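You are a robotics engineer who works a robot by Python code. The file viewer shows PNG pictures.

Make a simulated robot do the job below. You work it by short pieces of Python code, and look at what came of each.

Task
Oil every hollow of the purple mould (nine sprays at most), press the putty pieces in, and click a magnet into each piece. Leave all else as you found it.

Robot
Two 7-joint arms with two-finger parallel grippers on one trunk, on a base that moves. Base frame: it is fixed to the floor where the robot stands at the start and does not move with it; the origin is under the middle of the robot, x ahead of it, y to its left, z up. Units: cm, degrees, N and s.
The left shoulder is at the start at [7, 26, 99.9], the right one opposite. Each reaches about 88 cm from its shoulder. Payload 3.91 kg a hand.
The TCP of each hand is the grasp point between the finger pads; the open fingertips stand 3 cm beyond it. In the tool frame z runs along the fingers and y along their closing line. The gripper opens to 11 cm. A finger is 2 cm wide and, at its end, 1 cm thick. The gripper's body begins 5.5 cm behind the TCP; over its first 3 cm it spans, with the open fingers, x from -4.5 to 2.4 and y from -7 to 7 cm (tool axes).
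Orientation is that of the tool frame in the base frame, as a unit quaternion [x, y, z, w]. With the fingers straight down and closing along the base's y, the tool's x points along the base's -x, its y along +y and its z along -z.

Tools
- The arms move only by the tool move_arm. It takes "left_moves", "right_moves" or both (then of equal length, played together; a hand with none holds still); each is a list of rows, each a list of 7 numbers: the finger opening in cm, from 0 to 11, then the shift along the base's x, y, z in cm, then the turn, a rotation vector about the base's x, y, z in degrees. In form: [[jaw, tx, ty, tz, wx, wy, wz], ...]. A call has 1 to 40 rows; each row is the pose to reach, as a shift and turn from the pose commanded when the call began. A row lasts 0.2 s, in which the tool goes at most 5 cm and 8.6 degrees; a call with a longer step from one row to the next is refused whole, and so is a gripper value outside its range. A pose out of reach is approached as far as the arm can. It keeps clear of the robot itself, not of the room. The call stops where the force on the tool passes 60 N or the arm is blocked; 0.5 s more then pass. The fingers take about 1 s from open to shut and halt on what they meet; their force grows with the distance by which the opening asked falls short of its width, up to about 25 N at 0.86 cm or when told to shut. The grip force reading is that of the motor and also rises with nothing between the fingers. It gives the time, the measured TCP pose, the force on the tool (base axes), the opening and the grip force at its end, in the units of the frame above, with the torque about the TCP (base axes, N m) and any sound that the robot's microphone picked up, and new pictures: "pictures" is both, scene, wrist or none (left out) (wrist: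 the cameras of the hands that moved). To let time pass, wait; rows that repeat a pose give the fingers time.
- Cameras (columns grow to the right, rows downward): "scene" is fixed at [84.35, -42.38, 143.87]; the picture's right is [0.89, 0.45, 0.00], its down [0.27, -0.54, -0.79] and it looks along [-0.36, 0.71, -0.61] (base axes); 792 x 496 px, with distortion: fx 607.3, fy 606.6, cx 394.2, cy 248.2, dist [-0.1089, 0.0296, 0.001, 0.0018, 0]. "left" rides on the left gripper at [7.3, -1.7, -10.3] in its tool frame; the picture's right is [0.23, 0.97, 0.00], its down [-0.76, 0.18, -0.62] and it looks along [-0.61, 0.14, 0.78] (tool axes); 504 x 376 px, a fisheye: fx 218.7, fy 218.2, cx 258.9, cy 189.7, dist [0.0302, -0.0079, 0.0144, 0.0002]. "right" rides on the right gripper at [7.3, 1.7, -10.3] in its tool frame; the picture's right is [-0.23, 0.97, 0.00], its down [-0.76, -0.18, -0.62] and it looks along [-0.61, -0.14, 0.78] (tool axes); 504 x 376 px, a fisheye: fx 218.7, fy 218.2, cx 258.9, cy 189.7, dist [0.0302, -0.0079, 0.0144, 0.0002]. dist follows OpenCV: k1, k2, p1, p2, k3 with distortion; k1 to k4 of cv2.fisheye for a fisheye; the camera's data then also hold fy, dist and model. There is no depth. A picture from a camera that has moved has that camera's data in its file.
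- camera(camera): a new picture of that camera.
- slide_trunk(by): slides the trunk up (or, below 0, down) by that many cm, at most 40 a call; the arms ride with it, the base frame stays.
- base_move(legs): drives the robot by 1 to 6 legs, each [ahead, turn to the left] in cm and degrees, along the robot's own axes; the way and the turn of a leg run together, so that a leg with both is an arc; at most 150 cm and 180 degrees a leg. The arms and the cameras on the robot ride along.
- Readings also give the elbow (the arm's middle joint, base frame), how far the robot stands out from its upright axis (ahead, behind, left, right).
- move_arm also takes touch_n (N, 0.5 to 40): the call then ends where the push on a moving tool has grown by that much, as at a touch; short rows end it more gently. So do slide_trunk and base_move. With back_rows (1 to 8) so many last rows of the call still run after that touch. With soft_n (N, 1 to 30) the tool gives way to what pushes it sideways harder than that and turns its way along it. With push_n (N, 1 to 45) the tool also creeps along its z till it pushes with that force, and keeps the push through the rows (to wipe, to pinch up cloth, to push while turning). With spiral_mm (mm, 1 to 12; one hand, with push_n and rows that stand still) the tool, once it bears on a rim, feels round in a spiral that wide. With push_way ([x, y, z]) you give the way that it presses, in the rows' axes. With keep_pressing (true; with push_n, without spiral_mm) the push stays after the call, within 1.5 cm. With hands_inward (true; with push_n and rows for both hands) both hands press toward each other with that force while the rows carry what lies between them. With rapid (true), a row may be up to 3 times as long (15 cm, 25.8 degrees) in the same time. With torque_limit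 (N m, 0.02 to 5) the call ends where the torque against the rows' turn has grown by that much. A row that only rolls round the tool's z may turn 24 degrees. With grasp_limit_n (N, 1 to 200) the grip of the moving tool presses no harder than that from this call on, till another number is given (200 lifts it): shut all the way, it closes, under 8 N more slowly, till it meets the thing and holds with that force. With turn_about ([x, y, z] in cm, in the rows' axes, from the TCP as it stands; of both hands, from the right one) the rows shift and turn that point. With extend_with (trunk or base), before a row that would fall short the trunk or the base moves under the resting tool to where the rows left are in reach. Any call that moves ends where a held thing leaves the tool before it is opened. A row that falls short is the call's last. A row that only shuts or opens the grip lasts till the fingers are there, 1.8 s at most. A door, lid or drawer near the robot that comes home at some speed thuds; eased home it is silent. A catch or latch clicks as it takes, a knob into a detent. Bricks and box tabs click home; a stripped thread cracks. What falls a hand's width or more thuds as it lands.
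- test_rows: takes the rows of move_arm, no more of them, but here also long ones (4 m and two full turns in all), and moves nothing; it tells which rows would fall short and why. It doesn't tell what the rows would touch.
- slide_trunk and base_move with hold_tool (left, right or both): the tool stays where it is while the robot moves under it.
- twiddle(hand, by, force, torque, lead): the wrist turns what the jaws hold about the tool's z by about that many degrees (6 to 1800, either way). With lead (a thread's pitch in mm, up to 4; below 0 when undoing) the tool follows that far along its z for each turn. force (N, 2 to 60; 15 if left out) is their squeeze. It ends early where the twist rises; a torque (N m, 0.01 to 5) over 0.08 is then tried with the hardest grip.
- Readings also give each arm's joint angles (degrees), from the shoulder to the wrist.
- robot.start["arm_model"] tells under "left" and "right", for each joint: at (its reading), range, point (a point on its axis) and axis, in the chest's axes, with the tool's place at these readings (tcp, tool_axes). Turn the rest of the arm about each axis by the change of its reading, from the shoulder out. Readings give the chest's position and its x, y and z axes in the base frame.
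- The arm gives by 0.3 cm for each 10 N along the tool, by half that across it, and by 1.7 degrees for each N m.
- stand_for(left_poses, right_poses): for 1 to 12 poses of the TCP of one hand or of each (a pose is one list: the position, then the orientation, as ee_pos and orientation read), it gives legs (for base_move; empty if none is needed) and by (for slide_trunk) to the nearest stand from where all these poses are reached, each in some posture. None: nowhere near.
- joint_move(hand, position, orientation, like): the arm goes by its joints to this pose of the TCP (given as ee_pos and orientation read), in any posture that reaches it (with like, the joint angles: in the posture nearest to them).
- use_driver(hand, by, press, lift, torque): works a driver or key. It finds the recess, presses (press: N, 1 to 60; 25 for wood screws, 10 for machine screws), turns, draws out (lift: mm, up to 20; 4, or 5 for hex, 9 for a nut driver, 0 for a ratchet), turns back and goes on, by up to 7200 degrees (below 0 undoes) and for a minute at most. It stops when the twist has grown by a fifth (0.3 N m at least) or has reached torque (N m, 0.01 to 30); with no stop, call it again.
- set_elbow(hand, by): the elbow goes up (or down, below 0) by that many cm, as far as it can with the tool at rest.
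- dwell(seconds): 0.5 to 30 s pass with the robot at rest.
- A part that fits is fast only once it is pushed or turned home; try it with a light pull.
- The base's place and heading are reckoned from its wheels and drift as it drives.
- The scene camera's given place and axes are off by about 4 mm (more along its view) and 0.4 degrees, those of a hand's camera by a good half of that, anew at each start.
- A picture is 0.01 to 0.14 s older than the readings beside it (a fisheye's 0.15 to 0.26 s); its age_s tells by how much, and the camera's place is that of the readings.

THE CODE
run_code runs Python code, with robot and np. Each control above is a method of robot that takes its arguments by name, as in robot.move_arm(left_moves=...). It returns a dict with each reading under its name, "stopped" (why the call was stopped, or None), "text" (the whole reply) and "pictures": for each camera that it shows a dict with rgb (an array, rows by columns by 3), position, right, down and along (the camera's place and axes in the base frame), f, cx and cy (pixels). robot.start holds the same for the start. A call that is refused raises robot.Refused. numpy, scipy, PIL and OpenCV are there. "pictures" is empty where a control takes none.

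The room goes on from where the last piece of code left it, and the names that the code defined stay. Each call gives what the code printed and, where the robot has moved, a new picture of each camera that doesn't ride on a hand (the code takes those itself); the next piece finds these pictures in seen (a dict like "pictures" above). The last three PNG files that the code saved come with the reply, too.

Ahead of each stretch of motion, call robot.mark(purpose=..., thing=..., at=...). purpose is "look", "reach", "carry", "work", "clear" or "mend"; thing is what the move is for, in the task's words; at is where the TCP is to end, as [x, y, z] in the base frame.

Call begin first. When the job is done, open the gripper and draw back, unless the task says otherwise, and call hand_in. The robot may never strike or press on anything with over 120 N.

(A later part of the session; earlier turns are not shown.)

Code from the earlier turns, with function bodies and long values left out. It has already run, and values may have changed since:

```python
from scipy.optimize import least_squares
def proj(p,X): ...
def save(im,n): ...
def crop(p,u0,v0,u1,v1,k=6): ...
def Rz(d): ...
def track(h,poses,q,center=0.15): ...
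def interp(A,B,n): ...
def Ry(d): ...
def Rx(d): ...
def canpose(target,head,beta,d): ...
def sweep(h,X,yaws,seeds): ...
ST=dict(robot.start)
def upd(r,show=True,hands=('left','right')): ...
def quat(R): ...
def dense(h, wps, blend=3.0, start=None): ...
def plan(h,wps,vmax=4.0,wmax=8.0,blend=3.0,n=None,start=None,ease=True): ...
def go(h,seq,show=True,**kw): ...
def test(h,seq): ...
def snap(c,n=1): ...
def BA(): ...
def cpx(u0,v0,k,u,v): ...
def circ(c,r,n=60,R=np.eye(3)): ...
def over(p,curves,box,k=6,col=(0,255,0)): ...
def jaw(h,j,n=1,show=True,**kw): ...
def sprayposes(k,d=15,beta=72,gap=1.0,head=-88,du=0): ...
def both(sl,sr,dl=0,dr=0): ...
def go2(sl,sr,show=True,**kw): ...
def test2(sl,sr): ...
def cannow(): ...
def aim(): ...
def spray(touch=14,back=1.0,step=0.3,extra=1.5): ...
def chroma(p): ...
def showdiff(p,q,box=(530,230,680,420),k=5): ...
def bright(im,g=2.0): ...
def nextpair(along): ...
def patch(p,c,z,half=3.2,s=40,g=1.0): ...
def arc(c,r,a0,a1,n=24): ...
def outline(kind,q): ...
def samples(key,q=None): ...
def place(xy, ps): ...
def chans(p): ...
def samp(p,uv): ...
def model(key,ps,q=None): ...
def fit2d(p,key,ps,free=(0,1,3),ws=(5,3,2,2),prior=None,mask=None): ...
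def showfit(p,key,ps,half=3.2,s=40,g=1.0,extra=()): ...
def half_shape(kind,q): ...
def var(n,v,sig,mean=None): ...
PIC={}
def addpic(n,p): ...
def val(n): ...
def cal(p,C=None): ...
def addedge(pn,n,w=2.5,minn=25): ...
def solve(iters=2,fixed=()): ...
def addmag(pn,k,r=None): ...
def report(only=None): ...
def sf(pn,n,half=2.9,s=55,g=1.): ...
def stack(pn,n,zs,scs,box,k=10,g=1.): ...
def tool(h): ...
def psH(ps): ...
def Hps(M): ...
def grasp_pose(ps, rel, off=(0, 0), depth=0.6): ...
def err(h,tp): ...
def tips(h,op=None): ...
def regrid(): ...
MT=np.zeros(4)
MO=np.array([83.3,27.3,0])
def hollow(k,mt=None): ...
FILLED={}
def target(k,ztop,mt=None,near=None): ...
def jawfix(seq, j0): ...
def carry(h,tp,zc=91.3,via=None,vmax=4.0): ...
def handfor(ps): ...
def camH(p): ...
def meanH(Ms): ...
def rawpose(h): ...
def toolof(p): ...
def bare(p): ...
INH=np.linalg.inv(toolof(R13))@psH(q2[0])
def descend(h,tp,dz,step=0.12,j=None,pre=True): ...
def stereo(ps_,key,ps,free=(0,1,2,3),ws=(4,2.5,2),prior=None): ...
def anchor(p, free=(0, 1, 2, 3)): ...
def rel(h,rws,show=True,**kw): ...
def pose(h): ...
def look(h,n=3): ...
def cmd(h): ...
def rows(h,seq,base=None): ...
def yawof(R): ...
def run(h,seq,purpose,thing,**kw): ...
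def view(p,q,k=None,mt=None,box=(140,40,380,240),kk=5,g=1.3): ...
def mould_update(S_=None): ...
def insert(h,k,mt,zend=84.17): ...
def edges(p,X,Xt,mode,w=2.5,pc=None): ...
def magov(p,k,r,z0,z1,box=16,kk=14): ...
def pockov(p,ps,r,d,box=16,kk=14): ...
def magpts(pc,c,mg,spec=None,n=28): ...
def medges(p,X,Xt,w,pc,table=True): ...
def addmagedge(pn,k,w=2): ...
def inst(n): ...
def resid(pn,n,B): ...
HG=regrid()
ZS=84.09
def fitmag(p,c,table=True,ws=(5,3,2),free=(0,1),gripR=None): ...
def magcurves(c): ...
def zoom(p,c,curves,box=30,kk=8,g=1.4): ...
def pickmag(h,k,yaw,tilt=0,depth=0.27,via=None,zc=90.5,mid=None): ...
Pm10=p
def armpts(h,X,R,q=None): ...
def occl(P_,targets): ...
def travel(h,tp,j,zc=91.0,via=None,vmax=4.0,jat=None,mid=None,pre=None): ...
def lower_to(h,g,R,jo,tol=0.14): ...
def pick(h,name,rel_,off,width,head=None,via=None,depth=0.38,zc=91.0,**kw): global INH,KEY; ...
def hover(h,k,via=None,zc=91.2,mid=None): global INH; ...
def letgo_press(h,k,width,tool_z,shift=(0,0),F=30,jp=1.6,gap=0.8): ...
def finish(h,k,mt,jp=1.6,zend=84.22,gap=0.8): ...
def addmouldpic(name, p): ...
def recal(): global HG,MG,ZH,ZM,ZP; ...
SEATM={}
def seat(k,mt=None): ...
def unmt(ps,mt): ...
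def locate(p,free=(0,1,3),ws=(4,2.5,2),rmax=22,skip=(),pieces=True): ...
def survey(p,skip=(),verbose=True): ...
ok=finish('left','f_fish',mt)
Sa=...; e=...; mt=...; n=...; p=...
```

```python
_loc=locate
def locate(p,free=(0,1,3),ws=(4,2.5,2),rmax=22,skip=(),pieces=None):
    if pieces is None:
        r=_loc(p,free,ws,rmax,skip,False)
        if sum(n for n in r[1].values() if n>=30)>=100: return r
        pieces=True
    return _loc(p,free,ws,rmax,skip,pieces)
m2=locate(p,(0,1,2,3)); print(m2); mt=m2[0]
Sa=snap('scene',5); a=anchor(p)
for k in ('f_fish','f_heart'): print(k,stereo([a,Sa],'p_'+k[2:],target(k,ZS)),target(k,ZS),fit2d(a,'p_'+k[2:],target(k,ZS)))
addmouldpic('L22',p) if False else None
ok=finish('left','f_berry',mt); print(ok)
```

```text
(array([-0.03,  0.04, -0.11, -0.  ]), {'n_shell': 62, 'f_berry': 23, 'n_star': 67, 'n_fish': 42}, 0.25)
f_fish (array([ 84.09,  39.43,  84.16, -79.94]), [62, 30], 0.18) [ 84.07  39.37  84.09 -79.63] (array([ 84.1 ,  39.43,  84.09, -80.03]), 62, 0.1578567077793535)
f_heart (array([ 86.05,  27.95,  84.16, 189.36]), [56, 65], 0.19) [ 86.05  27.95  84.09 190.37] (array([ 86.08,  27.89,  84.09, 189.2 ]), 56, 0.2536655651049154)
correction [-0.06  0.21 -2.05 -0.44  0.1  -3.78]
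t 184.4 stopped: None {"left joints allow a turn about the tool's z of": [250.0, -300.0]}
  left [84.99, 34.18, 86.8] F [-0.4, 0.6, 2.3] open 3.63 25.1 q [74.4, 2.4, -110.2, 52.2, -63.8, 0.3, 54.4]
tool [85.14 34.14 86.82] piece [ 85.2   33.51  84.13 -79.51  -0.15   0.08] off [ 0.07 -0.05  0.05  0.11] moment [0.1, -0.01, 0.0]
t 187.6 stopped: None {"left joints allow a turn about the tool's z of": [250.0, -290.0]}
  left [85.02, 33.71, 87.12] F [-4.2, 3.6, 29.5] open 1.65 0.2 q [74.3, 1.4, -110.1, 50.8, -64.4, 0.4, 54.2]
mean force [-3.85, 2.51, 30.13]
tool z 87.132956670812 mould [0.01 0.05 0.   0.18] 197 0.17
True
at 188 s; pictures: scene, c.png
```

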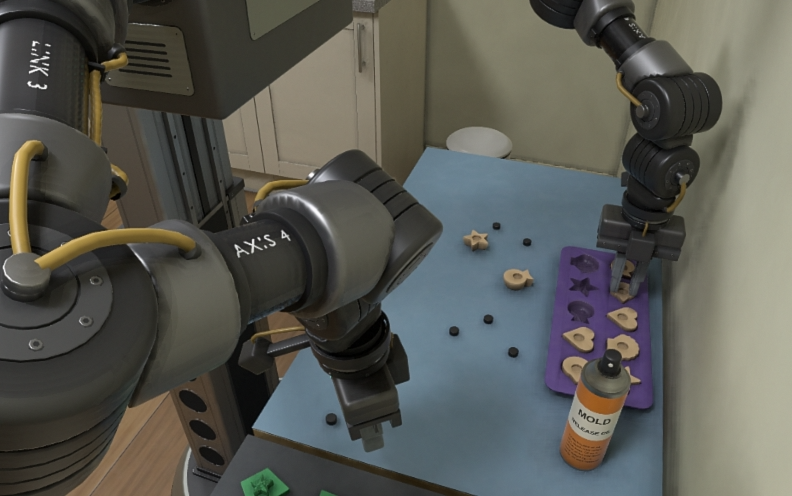

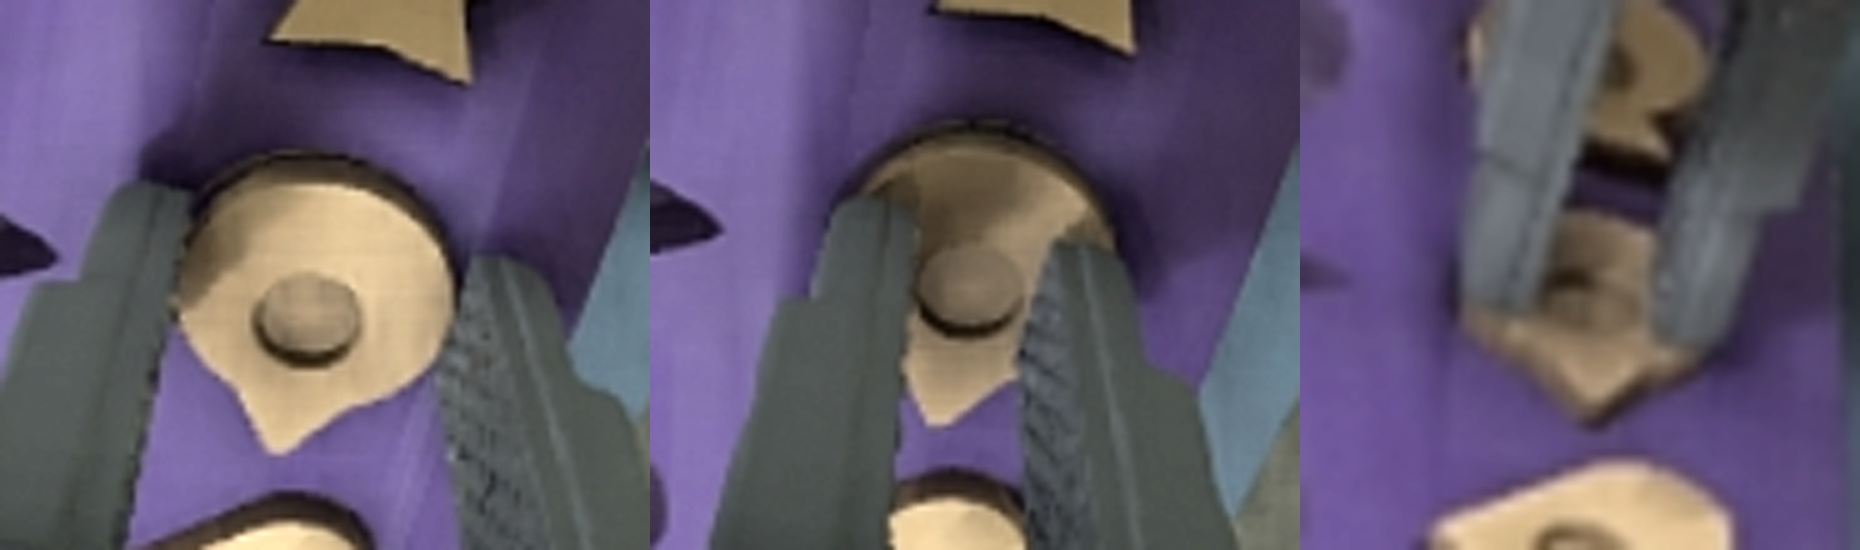

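```python
ZS=84.14; SEATM.clear(); survey(p,skip=('f_berry',))
p,q=pick('left','starA',-90,(0.26,0),3.9,head=-16,via=-23)
Sa,mt,n,e=mould_update(); print(mt,n,e); survey(Sa)
p,q,mt=hover('left','n_star',via=26)
```

```text
left {}
t 189.8 stopped: None {"left joints allow a turn about the tool's z of": [250.0, -100.0]}
  left [60.83, 36.61, 87.5] F [-0.3, 0.2, -0.5] open 5.45 0.0 q [72.3, 20.4, -115.9, 115.9, -67.1, -28.4, 69.8]
seen (array([ 60.53,  36.91,  83.86, -15.59]), 54, 0.6091196555561601) d [-0.    0.14  0.    0.39]
at grasp, err [-0.05  0.21  0.07  0.18 -0.01 -0.08]
t 191.7 stopped: None {"left joints allow a turn about the tool's z of": [250.0, -100.0]}
  left [60.81, 37.04, 86.53] F [-0.1, -0.3, 0.8] open 3.84 25.0 q [71.1, 20.4, -116.4, 114.6, -66.7, -29.5, 68.7]
gripped (array([ 60.42,  36.94,  83.86, -18.08]), 52, 0.3583748853425201) in hand [-0.17 -0.31  2.68]
[0.01 0.05 0.   0.14] 197 0.16
scene {}
t 194.1 stopped: None {"left joints allow a turn about the tool's z of": [260.0, -110.0]}
  left [79.25, 32.5, 88.55] F [0.1, 0.3, -0.2] open 3.83 25.2 q [76.3, 7.8, -109.5, 74.8, -65.8, -7.6, 72.5]
piece (array([79.02, 32.31, 85.88, 10.21, -0.33, -0.14]), 52, 0.39587959554722313) shift in hand [-0.01  0.01  0.   -0.05  0.    0.  ] with z [ 0.05 -0.12 -0.24  0.01  0.    0.  ]
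mould (array([-0.05,  0.03, -0.02,  0.19]), {'n_shell': 62, 'n_star': 34, 'n_fish': 53}, 0.31)
stereo [-0.    0.02  0.02  0.11  0.    0.  ] ([52, 51], 0.31)
at 194 s; pictures: scene, a.png, b.png
```

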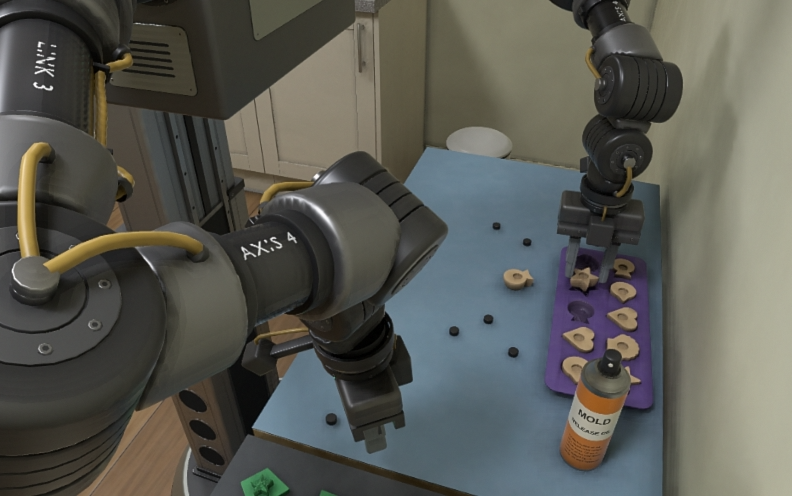

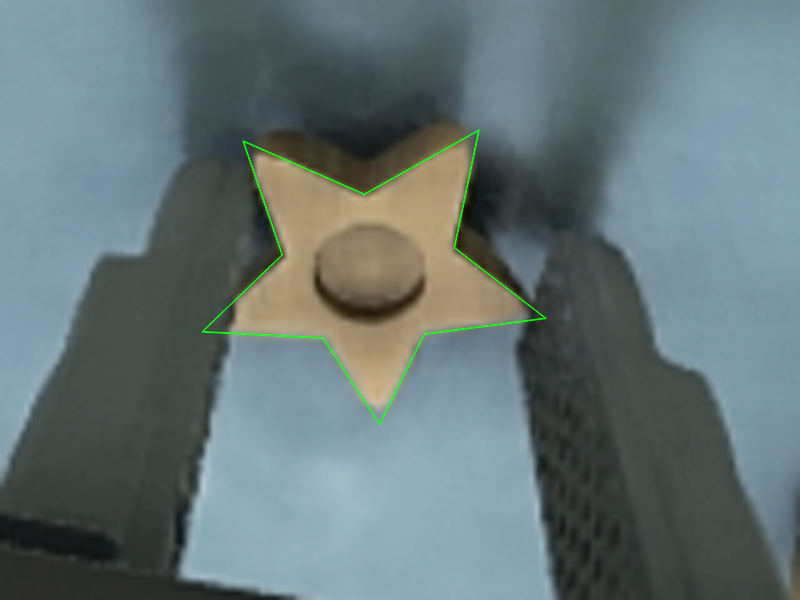

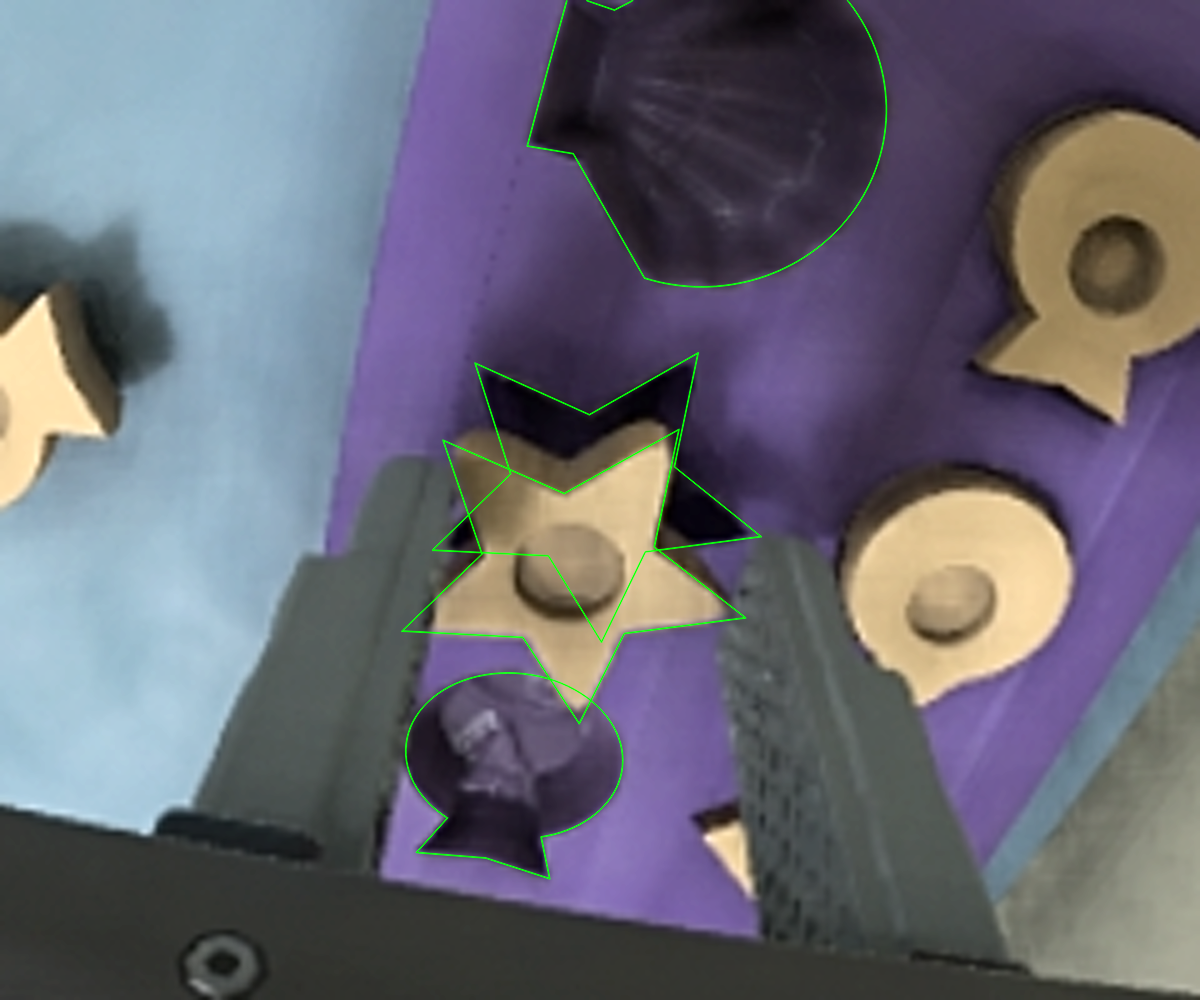

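```python
def survey(p,skip=(),verbose=True):
    mt,ks,e=locate(p,(0,1,3) if p['cam']=='scene' else (0,1,2,3),skip=skip); out={}
    for k in FILLED:
        if k in skip or (p['cam']!='scene' and np.linalg.norm(seat(k)[:3]-p['position'])>21): continue
        q=fit2d(p,'p_'+k[2:],seat(k,mt),ws=(3,2))
        if q[1]>=45 and q[2]<0.55:
            v=unmt(q[0],mt); SEATM.setdefault(k,[]).append((0.4 if p['cam']=='scene' else 1.,v)); out[k]=np.round((v-target(k,ZS,np.zeros(4)))[[0,1,3]],2)
    if verbose: print(p['cam'],out)
survey(p); survey(Sa)
ok=finish('left','n_star',mt,jp=1.0,zend=84.26,gap=0.7); print(ok)
if ok:
    p,q=pick('left','fishB',180,(-0.42,0),3.55,via=-62)
    Sa,mt,n,e=mould_update(); print(mt,n,e); survey(Sa)
    p,q,mt=hover('left','n_fish',via=-118); survey(p)
```

```text
left {'f_fish': array([ 0.04,  0.06, -0.55]), 'f_berry': array([ 0.07, -0.06, -0.29])}
scene {'f_shell': array([-0.01, -0.07,  0.66]), 'n_heart': array([ 0.02, -0.01, -0.75]), 'f_heart': array([-0.  ,  0.04, -0.87]), 'f_fish': array([0.01, 0.11, 0.02]), 'f_berry': array([0.06, 0.03, 0.34])}
correction [ 0.23  0.25 -1.64  0.33  0.14  0.2 ]
t 195.5 stopped: None {"left joints allow a turn about the tool's z of": [260.0, -110.0]}
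  left [79.72, 32.89, 86.99] F [1.0, -0.7, 0.5] open 3.83 24.9 q [74.9, 7.0, -110.3, 71.3, -64.8, -7.2, 70.6]
tool [79.71 32.87 87.15] piece [79.43 32.65 84.47 10.71 -0.04  0.11] off [0.11 0.06 0.39 0.34] moment [-0.08, -0.01, -0.02]
NOT SEATED
False
at 196 s; pictures: scene, c.png
```

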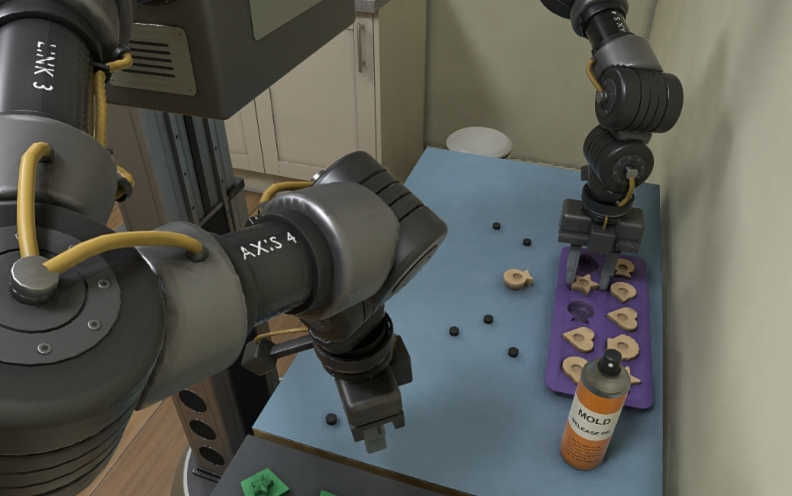

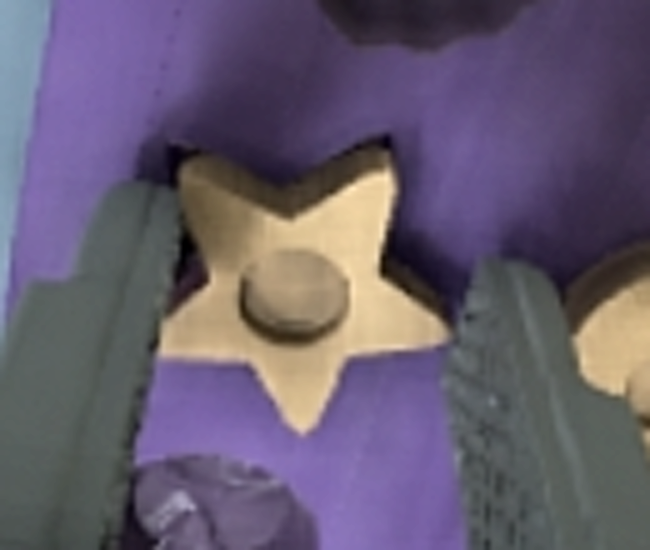

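```python
def letgo_press(h,k,width,tool_z,shift=(0,0),F=30,jp=1.6,gap=0.8,first=None):
    dz=ZS+3+0.45-tool_z; sx,sy=shift; jo=width+gap
    pre=[] if first is None else [[0]+list(first)]; f0=[0,0,0] if first is None else list(first)
    rel(h,pre+[[jo]+f0,[jo,f0[0],f0[1],(dz+f0[2])*0.55],[jo,sx,sy,dz],[jp,sx,sy,dz]],show=False)
    r=rel(h,[[jp,0,0,-0.35]]+[[jp,0,0,-0.6]]*5,push_n=F); print('mean force',r.get(h+'_mean force'))
    FILLED[k]=True
    S_,mt,n,e=mould_update(); p=look(h); print('tool z',pose(h)[0][2],'mould',mt,n,e)
    return p,S_
p,Sa=letgo_press('left','n_star',3.9,87.05,shift=(-0.3,-0.22),jp=1.0,gap=0.7,first=(-0.07,-0.04,-0.12))
uv=proj(cal(Sa),hollow('n_star')[:3])[0].astype(int)
save(np.hstack([bright(crop(p,195,95,325,205,5),1.4),bright(crop(Sa,uv[0]-28,uv[1]-30,uv[0]+28,uv[1]+25,10),1.4)]),'c.png')
if abs(pose('left')[0][2]-87.1)<0.2:
    p,q=pick('left','fishB',180,(-0.42,0),3.55,via=-62)
    Sa,mt,n,e=mould_update(); print(mt,n,e); survey(Sa)
    p,q,mt=hover('left','n_fish',via=-118); survey(p)
```

```text
t 199.0 stopped: None {"left joints allow a turn about the tool's z of": [260.0, -110.0]}
  left [79.3, 32.89, 87.22] F [-3.1, 4.9, 31.2] open 1.01 0.2 q [74.6, 7.1, -109.9, 71.4, -64.8, -7.7, 70.5]
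mean force [-3.15, 4.34, 30.91]
tool z 87.20230188048669 mould [0.01 0.05 0.   0.23] 451 0.13
t 201.8 stopped: None {"left joints allow a turn about the tool's z of": [210.0, -150.0]}
  left [69.51, 29.93, 87.56] F [0.5, 0.1, 0.7] open 5.04 0.1 q [78.1, 7.0, -117.9, 97.1, -62.6, -15.4, 30.6]
seen (array([69.72, 30.33, 83.86, 38.8 ]), 62, 0.4741872633884405) d [0.03 0.12 0.   0.08]
at grasp, err [ 0.03 -0.05  0.01 -0.13  0.08 -0.39]
t 203.6 stopped: None {"left joints allow a turn about the tool's z of": [210.0, -150.0]}
  left [69.42, 29.94, 86.44] F [-0.1, 0.6, 0.2] open 3.49 24.5 q [76.8, 7.3, -118.3, 95.6, -61.1, -15.7, 28.2]
gripped (array([69.73, 30.29, 83.86, 39.15]), 57, 0.30793631896716656) in hand [ 0.41 -0.    2.6 ]
[0.   0.03 0.   0.12] 129 0.19
scene {'f_shell': array([-0.  , -0.05,  0.82]), 'n_heart': array([ 0.02, -0.  , -0.76]), 'f_heart': array([ 0.  ,  0.06, -0.95]), 'f_fish': array([0.01, 0.13, 0.01]), 'f_berry': array([0.06, 0.05, 0.36]), 'n_star': array([ 0.03,  0.14, -0.16])}
t 207.5 stopped: None {"left joints allow a turn about the tool's z of": [80.0, -290.0]}
  left [80.13, 27.26, 88.52] F [0.1, 0.5, 0.2] open 3.49 25.2 q [84.5, -4.9, -129.1, 71.5, -51.7, 5.9, -97.0]
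piece (array([ 80.24,  26.89,  86.01, -79.22,   0.09,  -0.07]), 49, 0.2161588032583112) shift in hand [ 0.01 -0.01  0.   -0.16  0.    0.  ] with z [-0.    0.02 -0.05 -0.26  0.    0.  ]
mould (array([-0.07,  0.03, -0.18,  0.26]), {'f_berry': 36, 'n_star': 51, 'f_heart': 64, 'n_fish': 30, 'f_shell': 59, 'n_heart': 65}, 0.29)
stereo [-0.04  0.16 -0.28 -0.47  0.    0.  ] ([50, 53], 0.35)
left {'f_shell': array([-0.02, -0.08, -1.48]), 'n_heart': array([ 0.02, -0.02, -0.99]), 'f_heart': array([ 0.01,  0.06, -1.31]), 'n_star': array([ 0.03,  0.12, -0.15])}
at 208 s; pictures: scene, c.png, a.png, b.png
```

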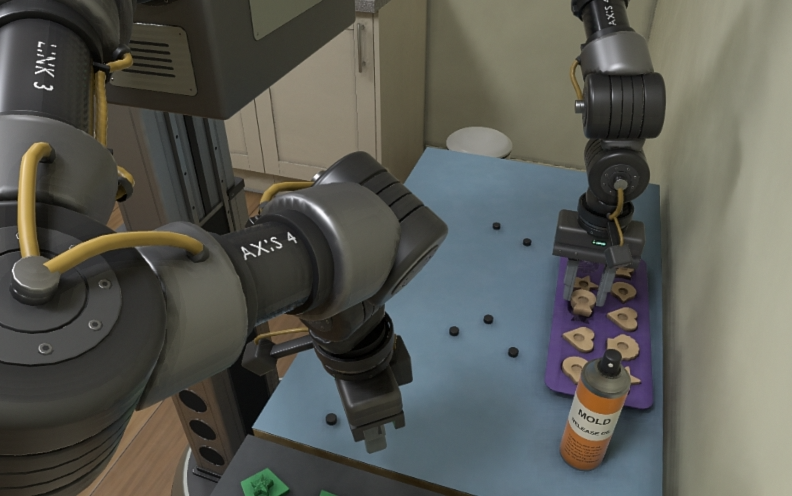

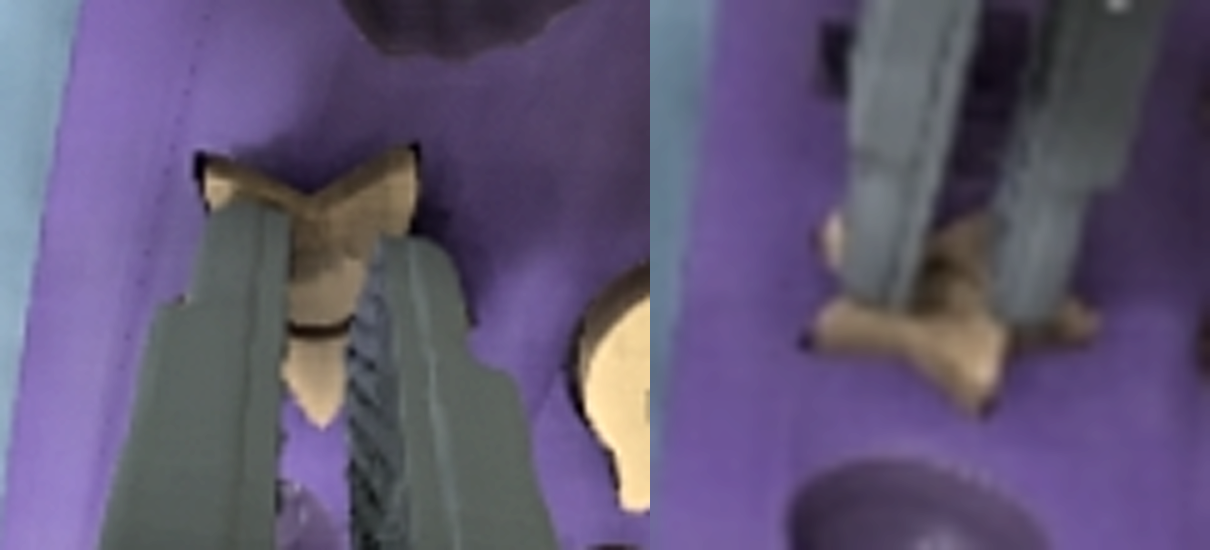

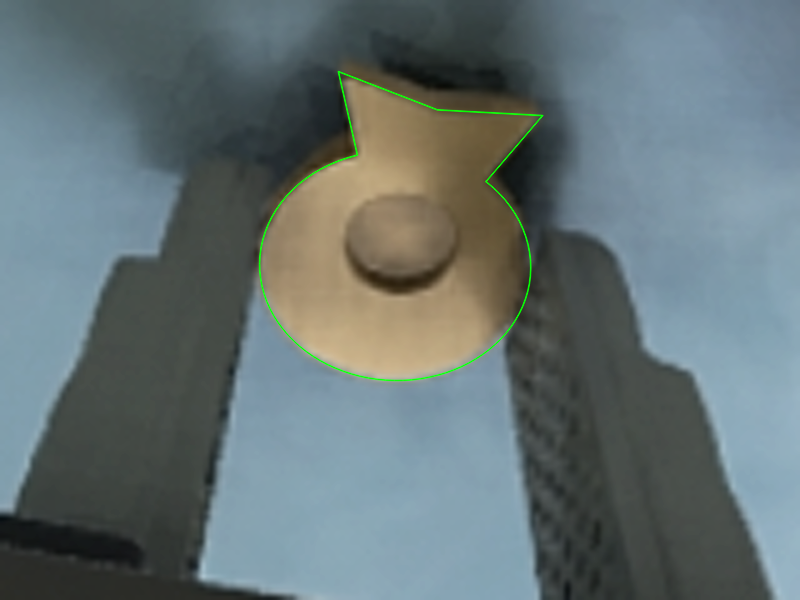

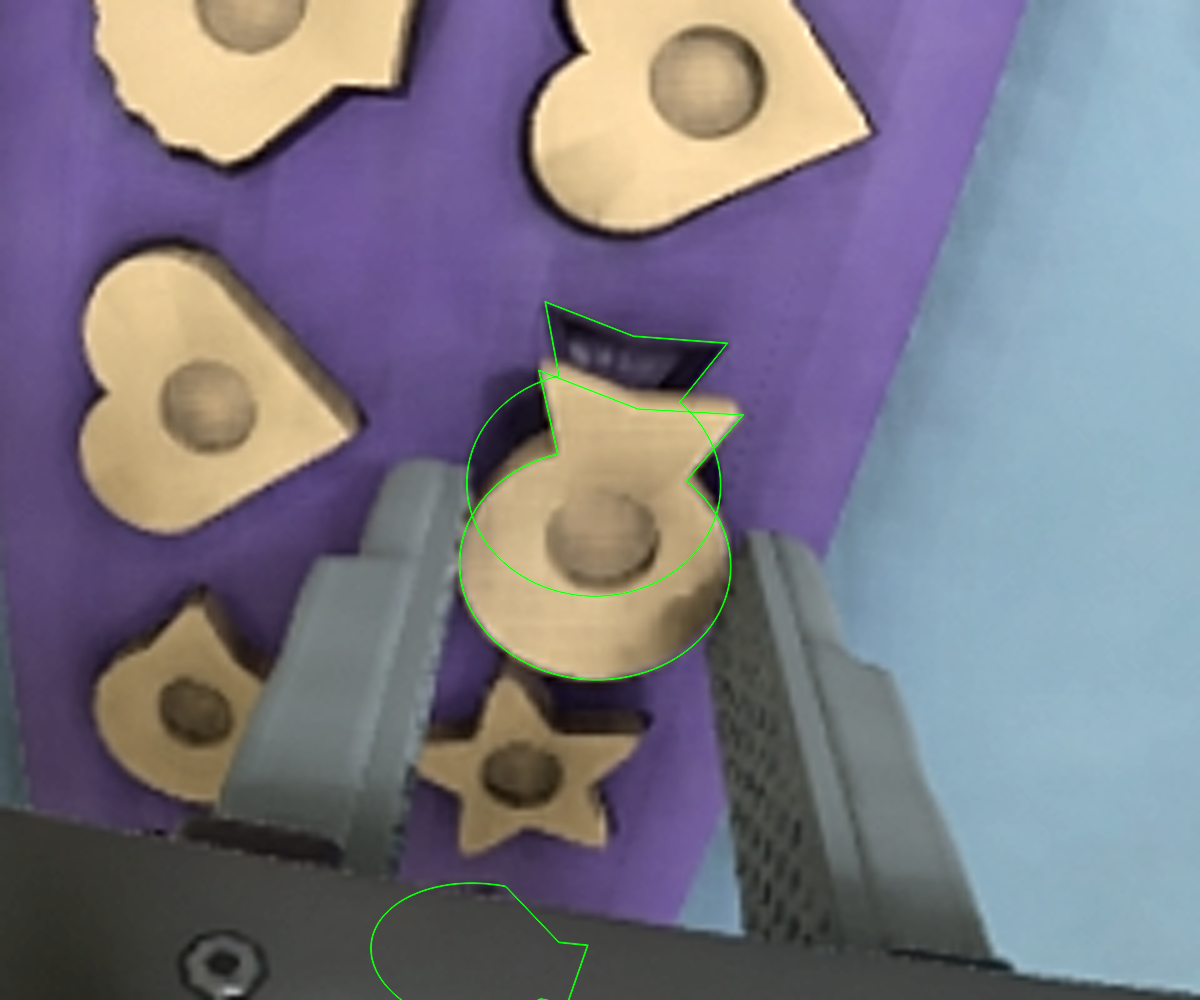

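```python
def finish(h,k,mt,jp=1.6,zend=84.24,gap=0.8):
    width=ST[h+'_opening']+0.1
    p,a,pe,tg=insert(h,k,mt,zend)
    im=bright(crop(p,195,95,325,205,5),1.4)
    if pe[2]>84.55 or np.abs(pe[:2]-tg[:2]).max()>0.3:
        print('NOT SEATED'); save(im,'c.png'); return False
    ctr=place(np.array([[-0.3 if k[2:] in('heart','fish','berry') else 0,0]]),tg)[0]
    sh=(ctr[:2]-toolof(a)[:2,3])
    p,Sa=letgo_press(h,k,width,toolof(a)[2,3],shift=sh,jp=jp,gap=gap)
    uv=proj(cal(Sa),tg[:3])[0].astype(int)
    save(np.hstack([im,bright(crop(p,195,95,325,205,5),1.4),bright(crop(Sa,uv[0]-28,uv[1]-30,uv[0]+28,uv[1]+25,10),1.4)]),'c.png'); return True
ok=finish('left','n_fish',mt,gap=0.7); print(ok)
if ok:
    p,q=pick('left','shellA',-90,(0.03,0),4.2,via=90)
    Sa,mt,n,e=mould_update(); print(mt,n,e); survey(Sa)
    p,q,mt=hover('left','n_shell',via=-90); survey(p)
```

```text
correction [ 0.04 -0.   -1.95 -0.09  0.07 -0.3 ]
t 209.2 stopped: None {"left joints allow a turn about the tool's z of": [80.0, -300.0]}
  left [80.22, 27.19, 86.82] F [0.0, -0.1, 0.3] open 3.49 24.7 q [81.0, -4.8, -126.9, 67.7, -53.3, 4.2, -101.0]
tool [80.24 27.25 86.8 ] piece [ 80.33  26.85  84.2  -79.64   0.06  -0.13] off [-0.03 -0.05  0.12 -0.1 ] moment [0.03, -0.01, 0.01]
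t 212.8 stopped: None {"left joints allow a turn about the tool's z of": [80.0, -300.0]}
  left [80.39, 27.21, 87.04] F [-2.9, 1.4, 28.9] open 1.56 0.0 q [81.0, -5.0, -126.8, 66.7, -53.4, 5.1, -101.6]
mean force [-2.98, 2.37, 30.24]
tool z 87.04768459268632 mould [0.   0.04 0.   0.23] 306 0.12
True
t 216.3 stopped: None {"left joints allow a turn about the tool's z of": [210.0, -130.0]}
  left [50.35, 31.62, 87.76] F [0.0, -1.3, -0.7] open 5.69 0.1 q [70.8, 2.4, -127.3, 129.0, -72.0, -38.6, 39.9]
seen (array([ 50.58,  31.91,  83.86, -74.35]), 56, 0.5444632955874801) d [0.09 0.11 0.   4.96]
at grasp, err [ 0.21  0.06  0.09 -0.28  0.4  -0.11]
t 218.5 stopped: None {"left joints allow a turn about the tool's z of": [210.0, -130.0]}
  left [50.68, 31.97, 86.56] F [-1.1, -0.8, 1.5] open 4.11 25.1 q [69.4, 5.1, -126.9, 126.6, -69.8, -38.9, 36.5]
gripped (array([ 50.52,  31.95,  83.86, -79.48]), 50, 0.5941912333007339) in hand [-0.24 -0.06  2.7 ]
[0.   0.05 0.   0.2 ] 517 0.1
scene {'f_shell': array([-0.02, -0.07,  0.64]), 'n_heart': array([ 0.01, -0.02, -0.82]), 'f_heart': array([ 0.  ,  0.04, -1.02]), 'f_fish': array([ 0.02,  0.11, -0.05]), 'f_berry': array([0.07, 0.03, 0.23]), 'n_star': array([ 0.04,  0.13, -0.27]), 'n_fish': array([-0.02, -0.02, -0.07])}
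t 221.9 stopped: None {"left joints allow a turn about the tool's z of": [80.0, -290.0]}
  left [78.16, 38.03, 88.92] F [0.2, 0.8, -0.9] open 4.11 24.4 q [84.4, 12.5, -123.9, 84.3, -54.7, -2.2, -101.8]
piece (array([  78.13,   38.2 ,   86.15, -168.93,   -0.33,   -0.14]), 51, 0.457501671020647) shift in hand [ 0.   -0.04  0.    0.5   0.    0.  ] with z [ 0.08 -0.17  0.21  2.25  0.    0.  ]
mould (array([ 0.01,  0.02, -0.09,  0.27]), {'f_fish': 61, 'n_shell': 27, 'f_berry': 56, 'n_star': 56}, 0.27)
stereo [-0.   -0.   -0.    0.09  0.    0.  ] ([51, 50], 0.43)
left {'f_fish': array([ 0.03,  0.1 , -0.28]), 'f_berry': array([ 0.05, -0.  , -0.66]), 'n_star': array([ 0.04,  0.1 , -0.33])}
at 222 s; pictures: scene, c.png, a.png, b.png
```

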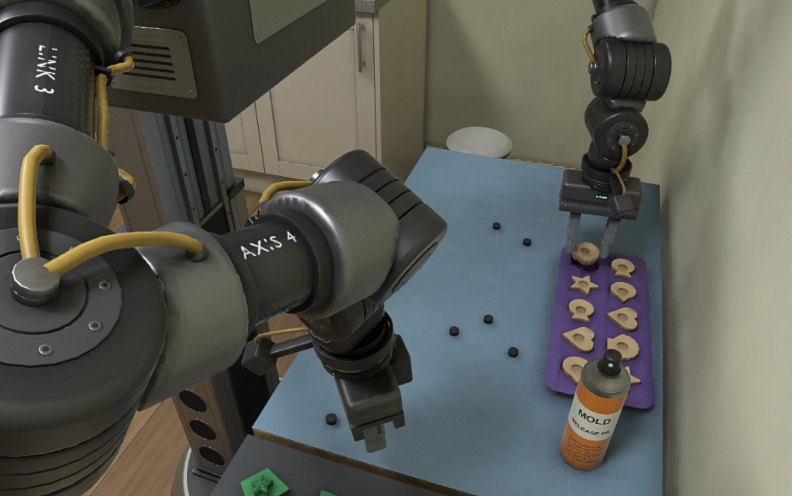

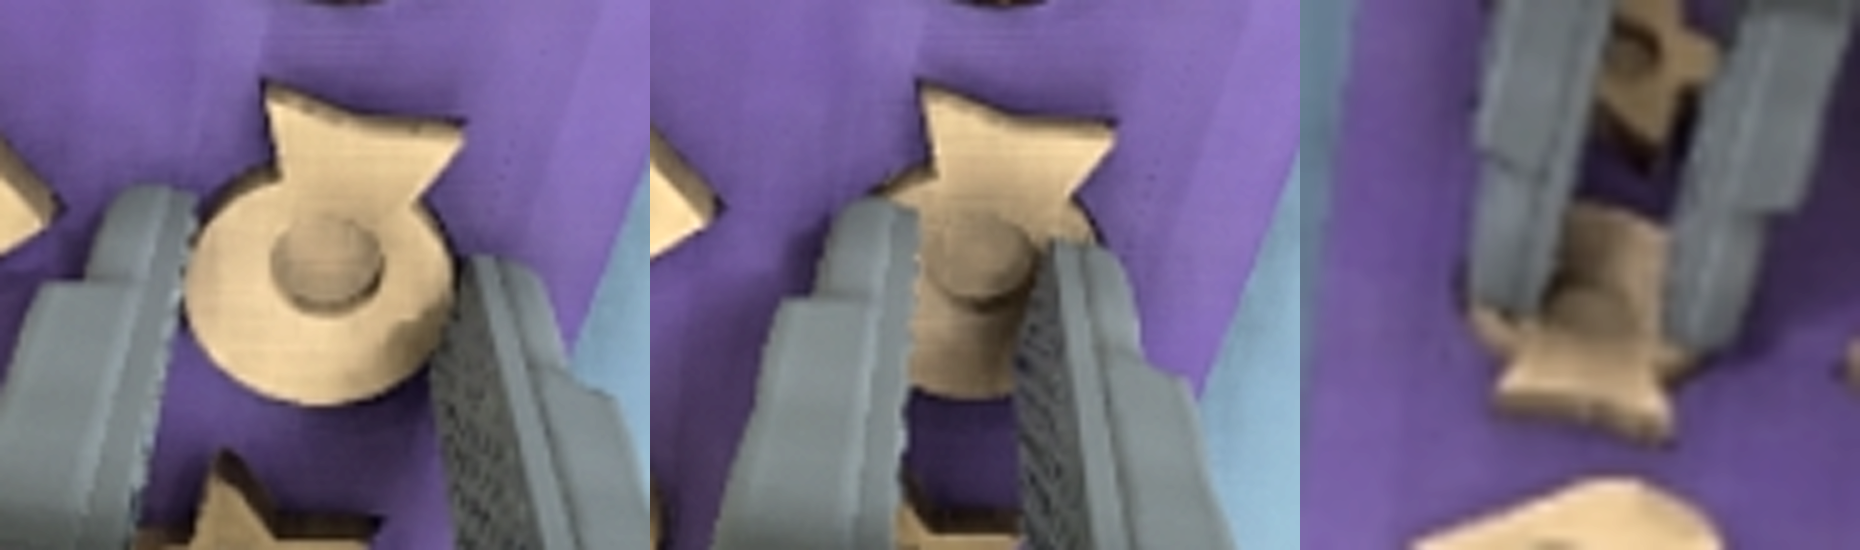

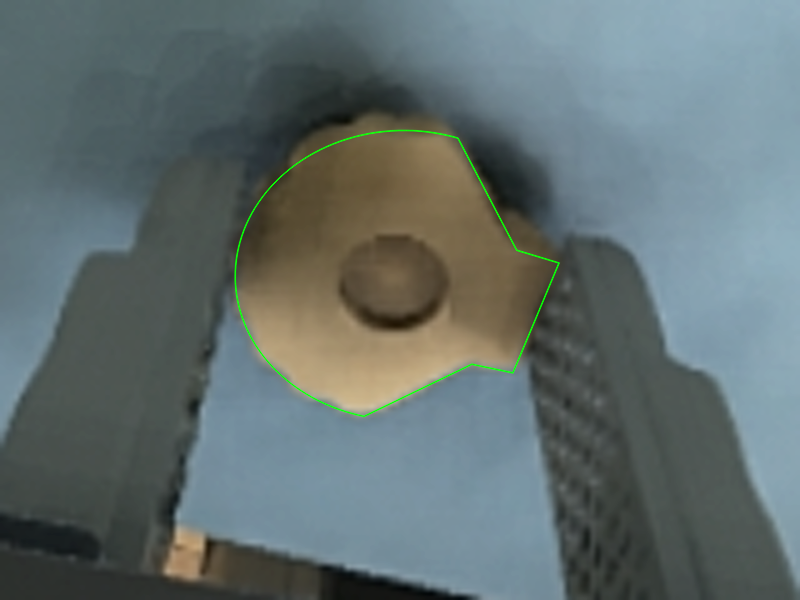

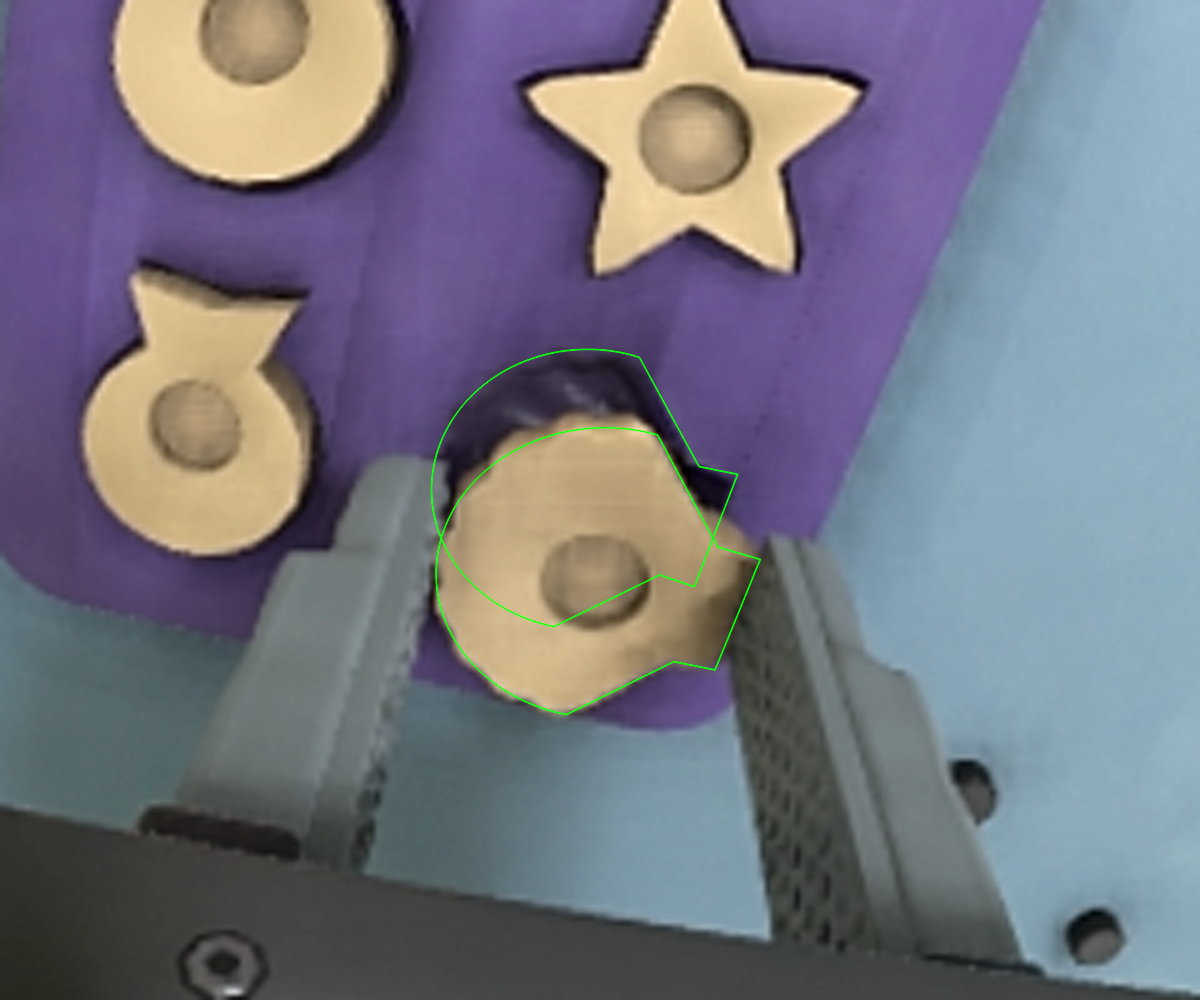

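```python
Phov=p
pad=yawof(pose('left')[1])+90; pad=(pad-q[3]+180)%360-180+q[3]
qs=fit2d(snap('scene',4),KEY,Hps(toolof(anchor(p))@INH)); print('pad',pad,'hand fit',q[3],'scene fit',qs)
q_=q.copy(); q_[3]=0.4*pad+0.3*q[3]+0.3*qs[0][3]; q_=fit2d(p,KEY,q_,free=(0,1))[0]; INH=np.linalg.inv(tool('left'))@psH(q_); print(q_)
ok=finish('left','n_shell',mt,gap=0.7); print(ok)
```

```text
pad -166.88410660944587 hand fit -168.9294649023627 scene fit (array([  78.12,   38.18,   86.25, -171.33,   -0.33,   -0.14]), 49, 0.4411934408061386)
[  78.13   38.2    86.15 -168.83   -0.33   -0.14]
correction [ 0.22  0.04 -2.01  0.33  0.14 -0.68]
t 223.4 stopped: None {"left joints allow a turn about the tool's z of": [80.0, -290.0]}
  left [78.4, 37.94, 86.89] F [-1.5, 0.8, 2.8] open 4.11 24.7 q [82.2, 11.1, -125.1, 80.3, -53.4, -1.9, -104.4]
tool [78.41 38.06 86.88] piece [  78.4    38.3    84.18 -169.83    0.23   -0.  ] off [   0.05    0.      0.1  -360.25] moment [0.05, 0.03, -0.03]
t 226.7 stopped: None {"left joints allow a turn about the tool's z of": [80.0, -300.0]}
  left [78.46, 38.29, 87.06] F [-4.4, 3.4, 28.9] open 1.64 0.1 q [82.2, 11.5, -125.0, 80.0, -53.4, -1.5, -105.0]
mean force [-3.63, 3.3, 30.56]
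tool z 87.049711284348 mould [0.01 0.05 0.   0.23] 484 0.11
True
at 227 s; pictures: scene, c.png
```

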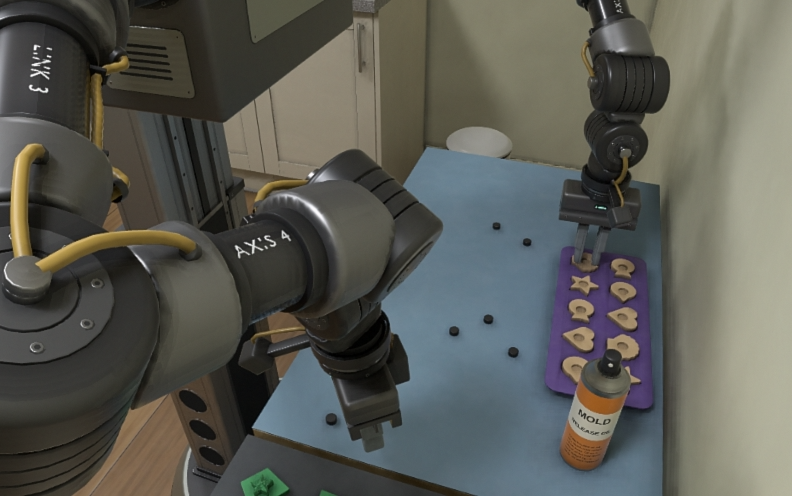

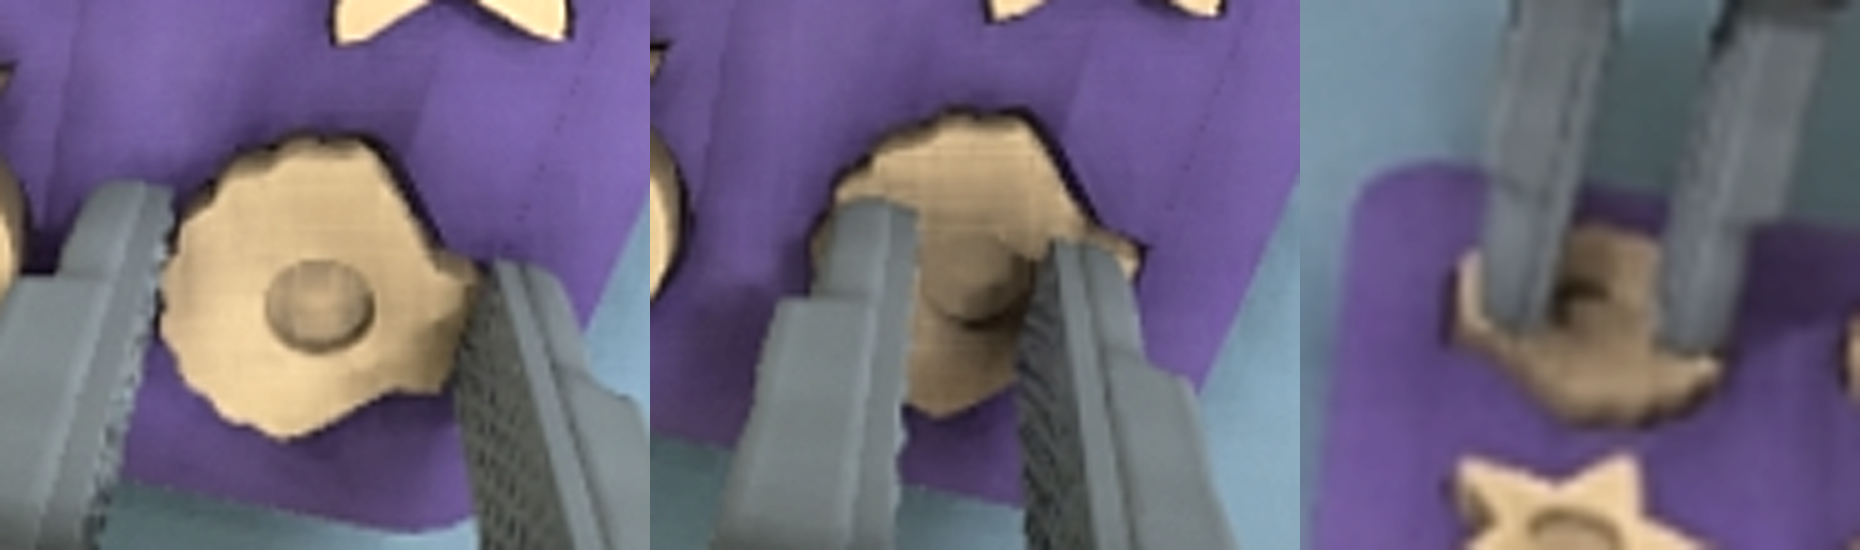

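```python
def fitpocket(p,c,r=0.73,ws=(3,2,1.5),freer=True,mask=None):
    c=np.array(c,float); pc=cal(p); t=np.arange(48)*2*np.pi/48; U=np.c_[np.cos(t),np.sin(t),0*t]; Ut=np.c_[-np.sin(t),np.cos(t),0*t]; r0=r; c0=c.copy()
    for w in ws:
        e,n,ok,b=edges(p,c+r*U,Ut,'k',w,pc)
        if mask is not None: ok&=mask(c+r*U)
        if ok.sum()<8: return c,r,0,9
        f=lambda x:np.r_[((proj(pc,np.r_[x[:2],c[2]]+x[2]*U)-e)*n).sum(1)[ok],(x[2]-r0)*(0.1 if freer else 500),(x[:2]-c0[:2])*0.5]
        s=least_squares(f,[c[0],c[1],r],loss='cauchy',f_scale=0.3); c[:2]=s.x[:2]; r=s.x[2]
    return c,r,int(ok.sum()),round(float(np.median(np.abs(s.fun))*1.48),2)
Lend=look('left',4); ims=[]; POFF={}
for nm,pic,ks in [('Phov',Phov,['n_star','f_berry','f_fish']),('Lend',Lend,['n_star','f_berry','f_fish','n_fish','f_heart']),('m10',Pm10,['n_berry','f_star','f_shell'])]:
    mt=locate(pic,(0,1,2,3))[0]
    for k in ks:
        q=fit2d(pic,'p_'+k[2:],seat(k,mt),ws=(3,2)); c,r,n,e=fitpocket(pic,q[0][:3]); o=Rz(-q[0][3])@(c-q[0][:3]); print(nm,k,q[1:],'pocket off',o[:2],'r',round(r,3),n,e)
        if len(ims)<8: ims.append(zoom(pic,c,[circ(c,r)],16,10,1.0))
for pn,n_ in [('R12','PshellB'),('R11','PshellB'),('L0','PshellA'),('L0','PberryA'),('L5','PheartA'),('L7','PheartA'),('L8','PfishB'),('SREF','PberryB'),('SREF','PstarB'),('SREF','PshellB')]:
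    ps=inst(n_)[1]; ps=fit2d(PIC[pn],inst(n_)[0],ps,ws=(2,))[0]; c,r,n,e=fitpocket(PIC[pn],ps[:3]); print(pn,n_,(Rz(-ps[3])@(c-ps[:3]))[:2],round(r,3),n,e)
for pn,ks in [('L20',['n_berry','f_shell']),('L21',['n_heart','f_shell'])]:
    for k in ks:
        q=fit2d(PIC[pn],'p_'+k[2:],seat(k,np.zeros(4))); c,r,n,e=fitpocket(PIC[pn],q[0][:3]); print(pn,k,q[1:],(Rz(-q[0][3])@(c-q[0][:3]))[:2],round(r,3),n,e)
save(np.vstack([np.hstack(ims[:4]),np.hstack(ims[4:8])]),'a.png')
```

```text
Phov n_star (57, 0.3654529789376216) pocket off [-0.01  0.  ] r 0.746 48 0.08
Phov f_berry (56, 0.21897146279605986) pocket off [-0.12 -0.01] r 0.747 48 0.09
Phov f_fish (61, 0.21999401083851014) pocket off [ 0.04 -0.01] r 0.749 48 0.11
Lend n_star (56, 0.3849935653456006) pocket off [-0. -0.] r 0.746 48 0.12
Lend f_berry (56, 0.22029670641104399) pocket off [-0.12 -0.01] r 0.746 48 0.1
Lend f_fish (60, 0.30479977014881404) pocket off [ 0.03 -0.02] r 0.747 48 0.12
Lend n_fish (11, 0.12714720410664848) pocket off [0. 0.] r 0.73 0 9
Lend f_heart (0, 9) pocket off [0. 0.] r 0.73 0 9
m10 n_berry (22, 0.24617178889342764) pocket off [-0.08  0.03] r 0.734 20 0.09
m10 f_star (54, 0.5724404172067383) pocket off [-0.05 -0.04] r 0.732 48 0.12
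m10 f_shell (32, 0.3070984841270818) pocket off [0.12 0.1 ] r 0.737 28 0.1
R12 PshellB [0.09 0.  ] 0.75 40 0.09
R11 PshellB [0.11 0.01] 0.749 48 0.09
L0 PshellA [ 0.09 -0.03] 0.773 48 0.09
L0 PberryA [-0.07  0.04] 0.771 48 0.14
L5 PheartA [-0.08 -0.01] 0.757 48 0.09
L7 PheartA [-0.08 -0.01] 0.757 48 0.13
L8 PfishB [ 0.04 -0.01] 0.748 48 0.07
SREF PberryB [-0.13 -0.03] 0.748 48 0.05
SREF PstarB [0.01 0.05] 0.745 48 0.06
SREF PshellB [0.1  0.01] 0.74 48 0.11
L20 n_berry (55, 0.31537421820387046) [-0.14 -0.03] 0.748 48 0.1
L20 f_shell (58, 0.2845581084895962) [0.14 0.  ] 0.749 48 0.13
L21 n_heart (65, 0.37262114641366556) [-0.06 -0.01] 0.744 48 0.11
L21 f_shell (58, 0.34210580133419116) [ 0.13 -0.02] 0.748 48 0.11
at 227 s; pictures: a.png
```

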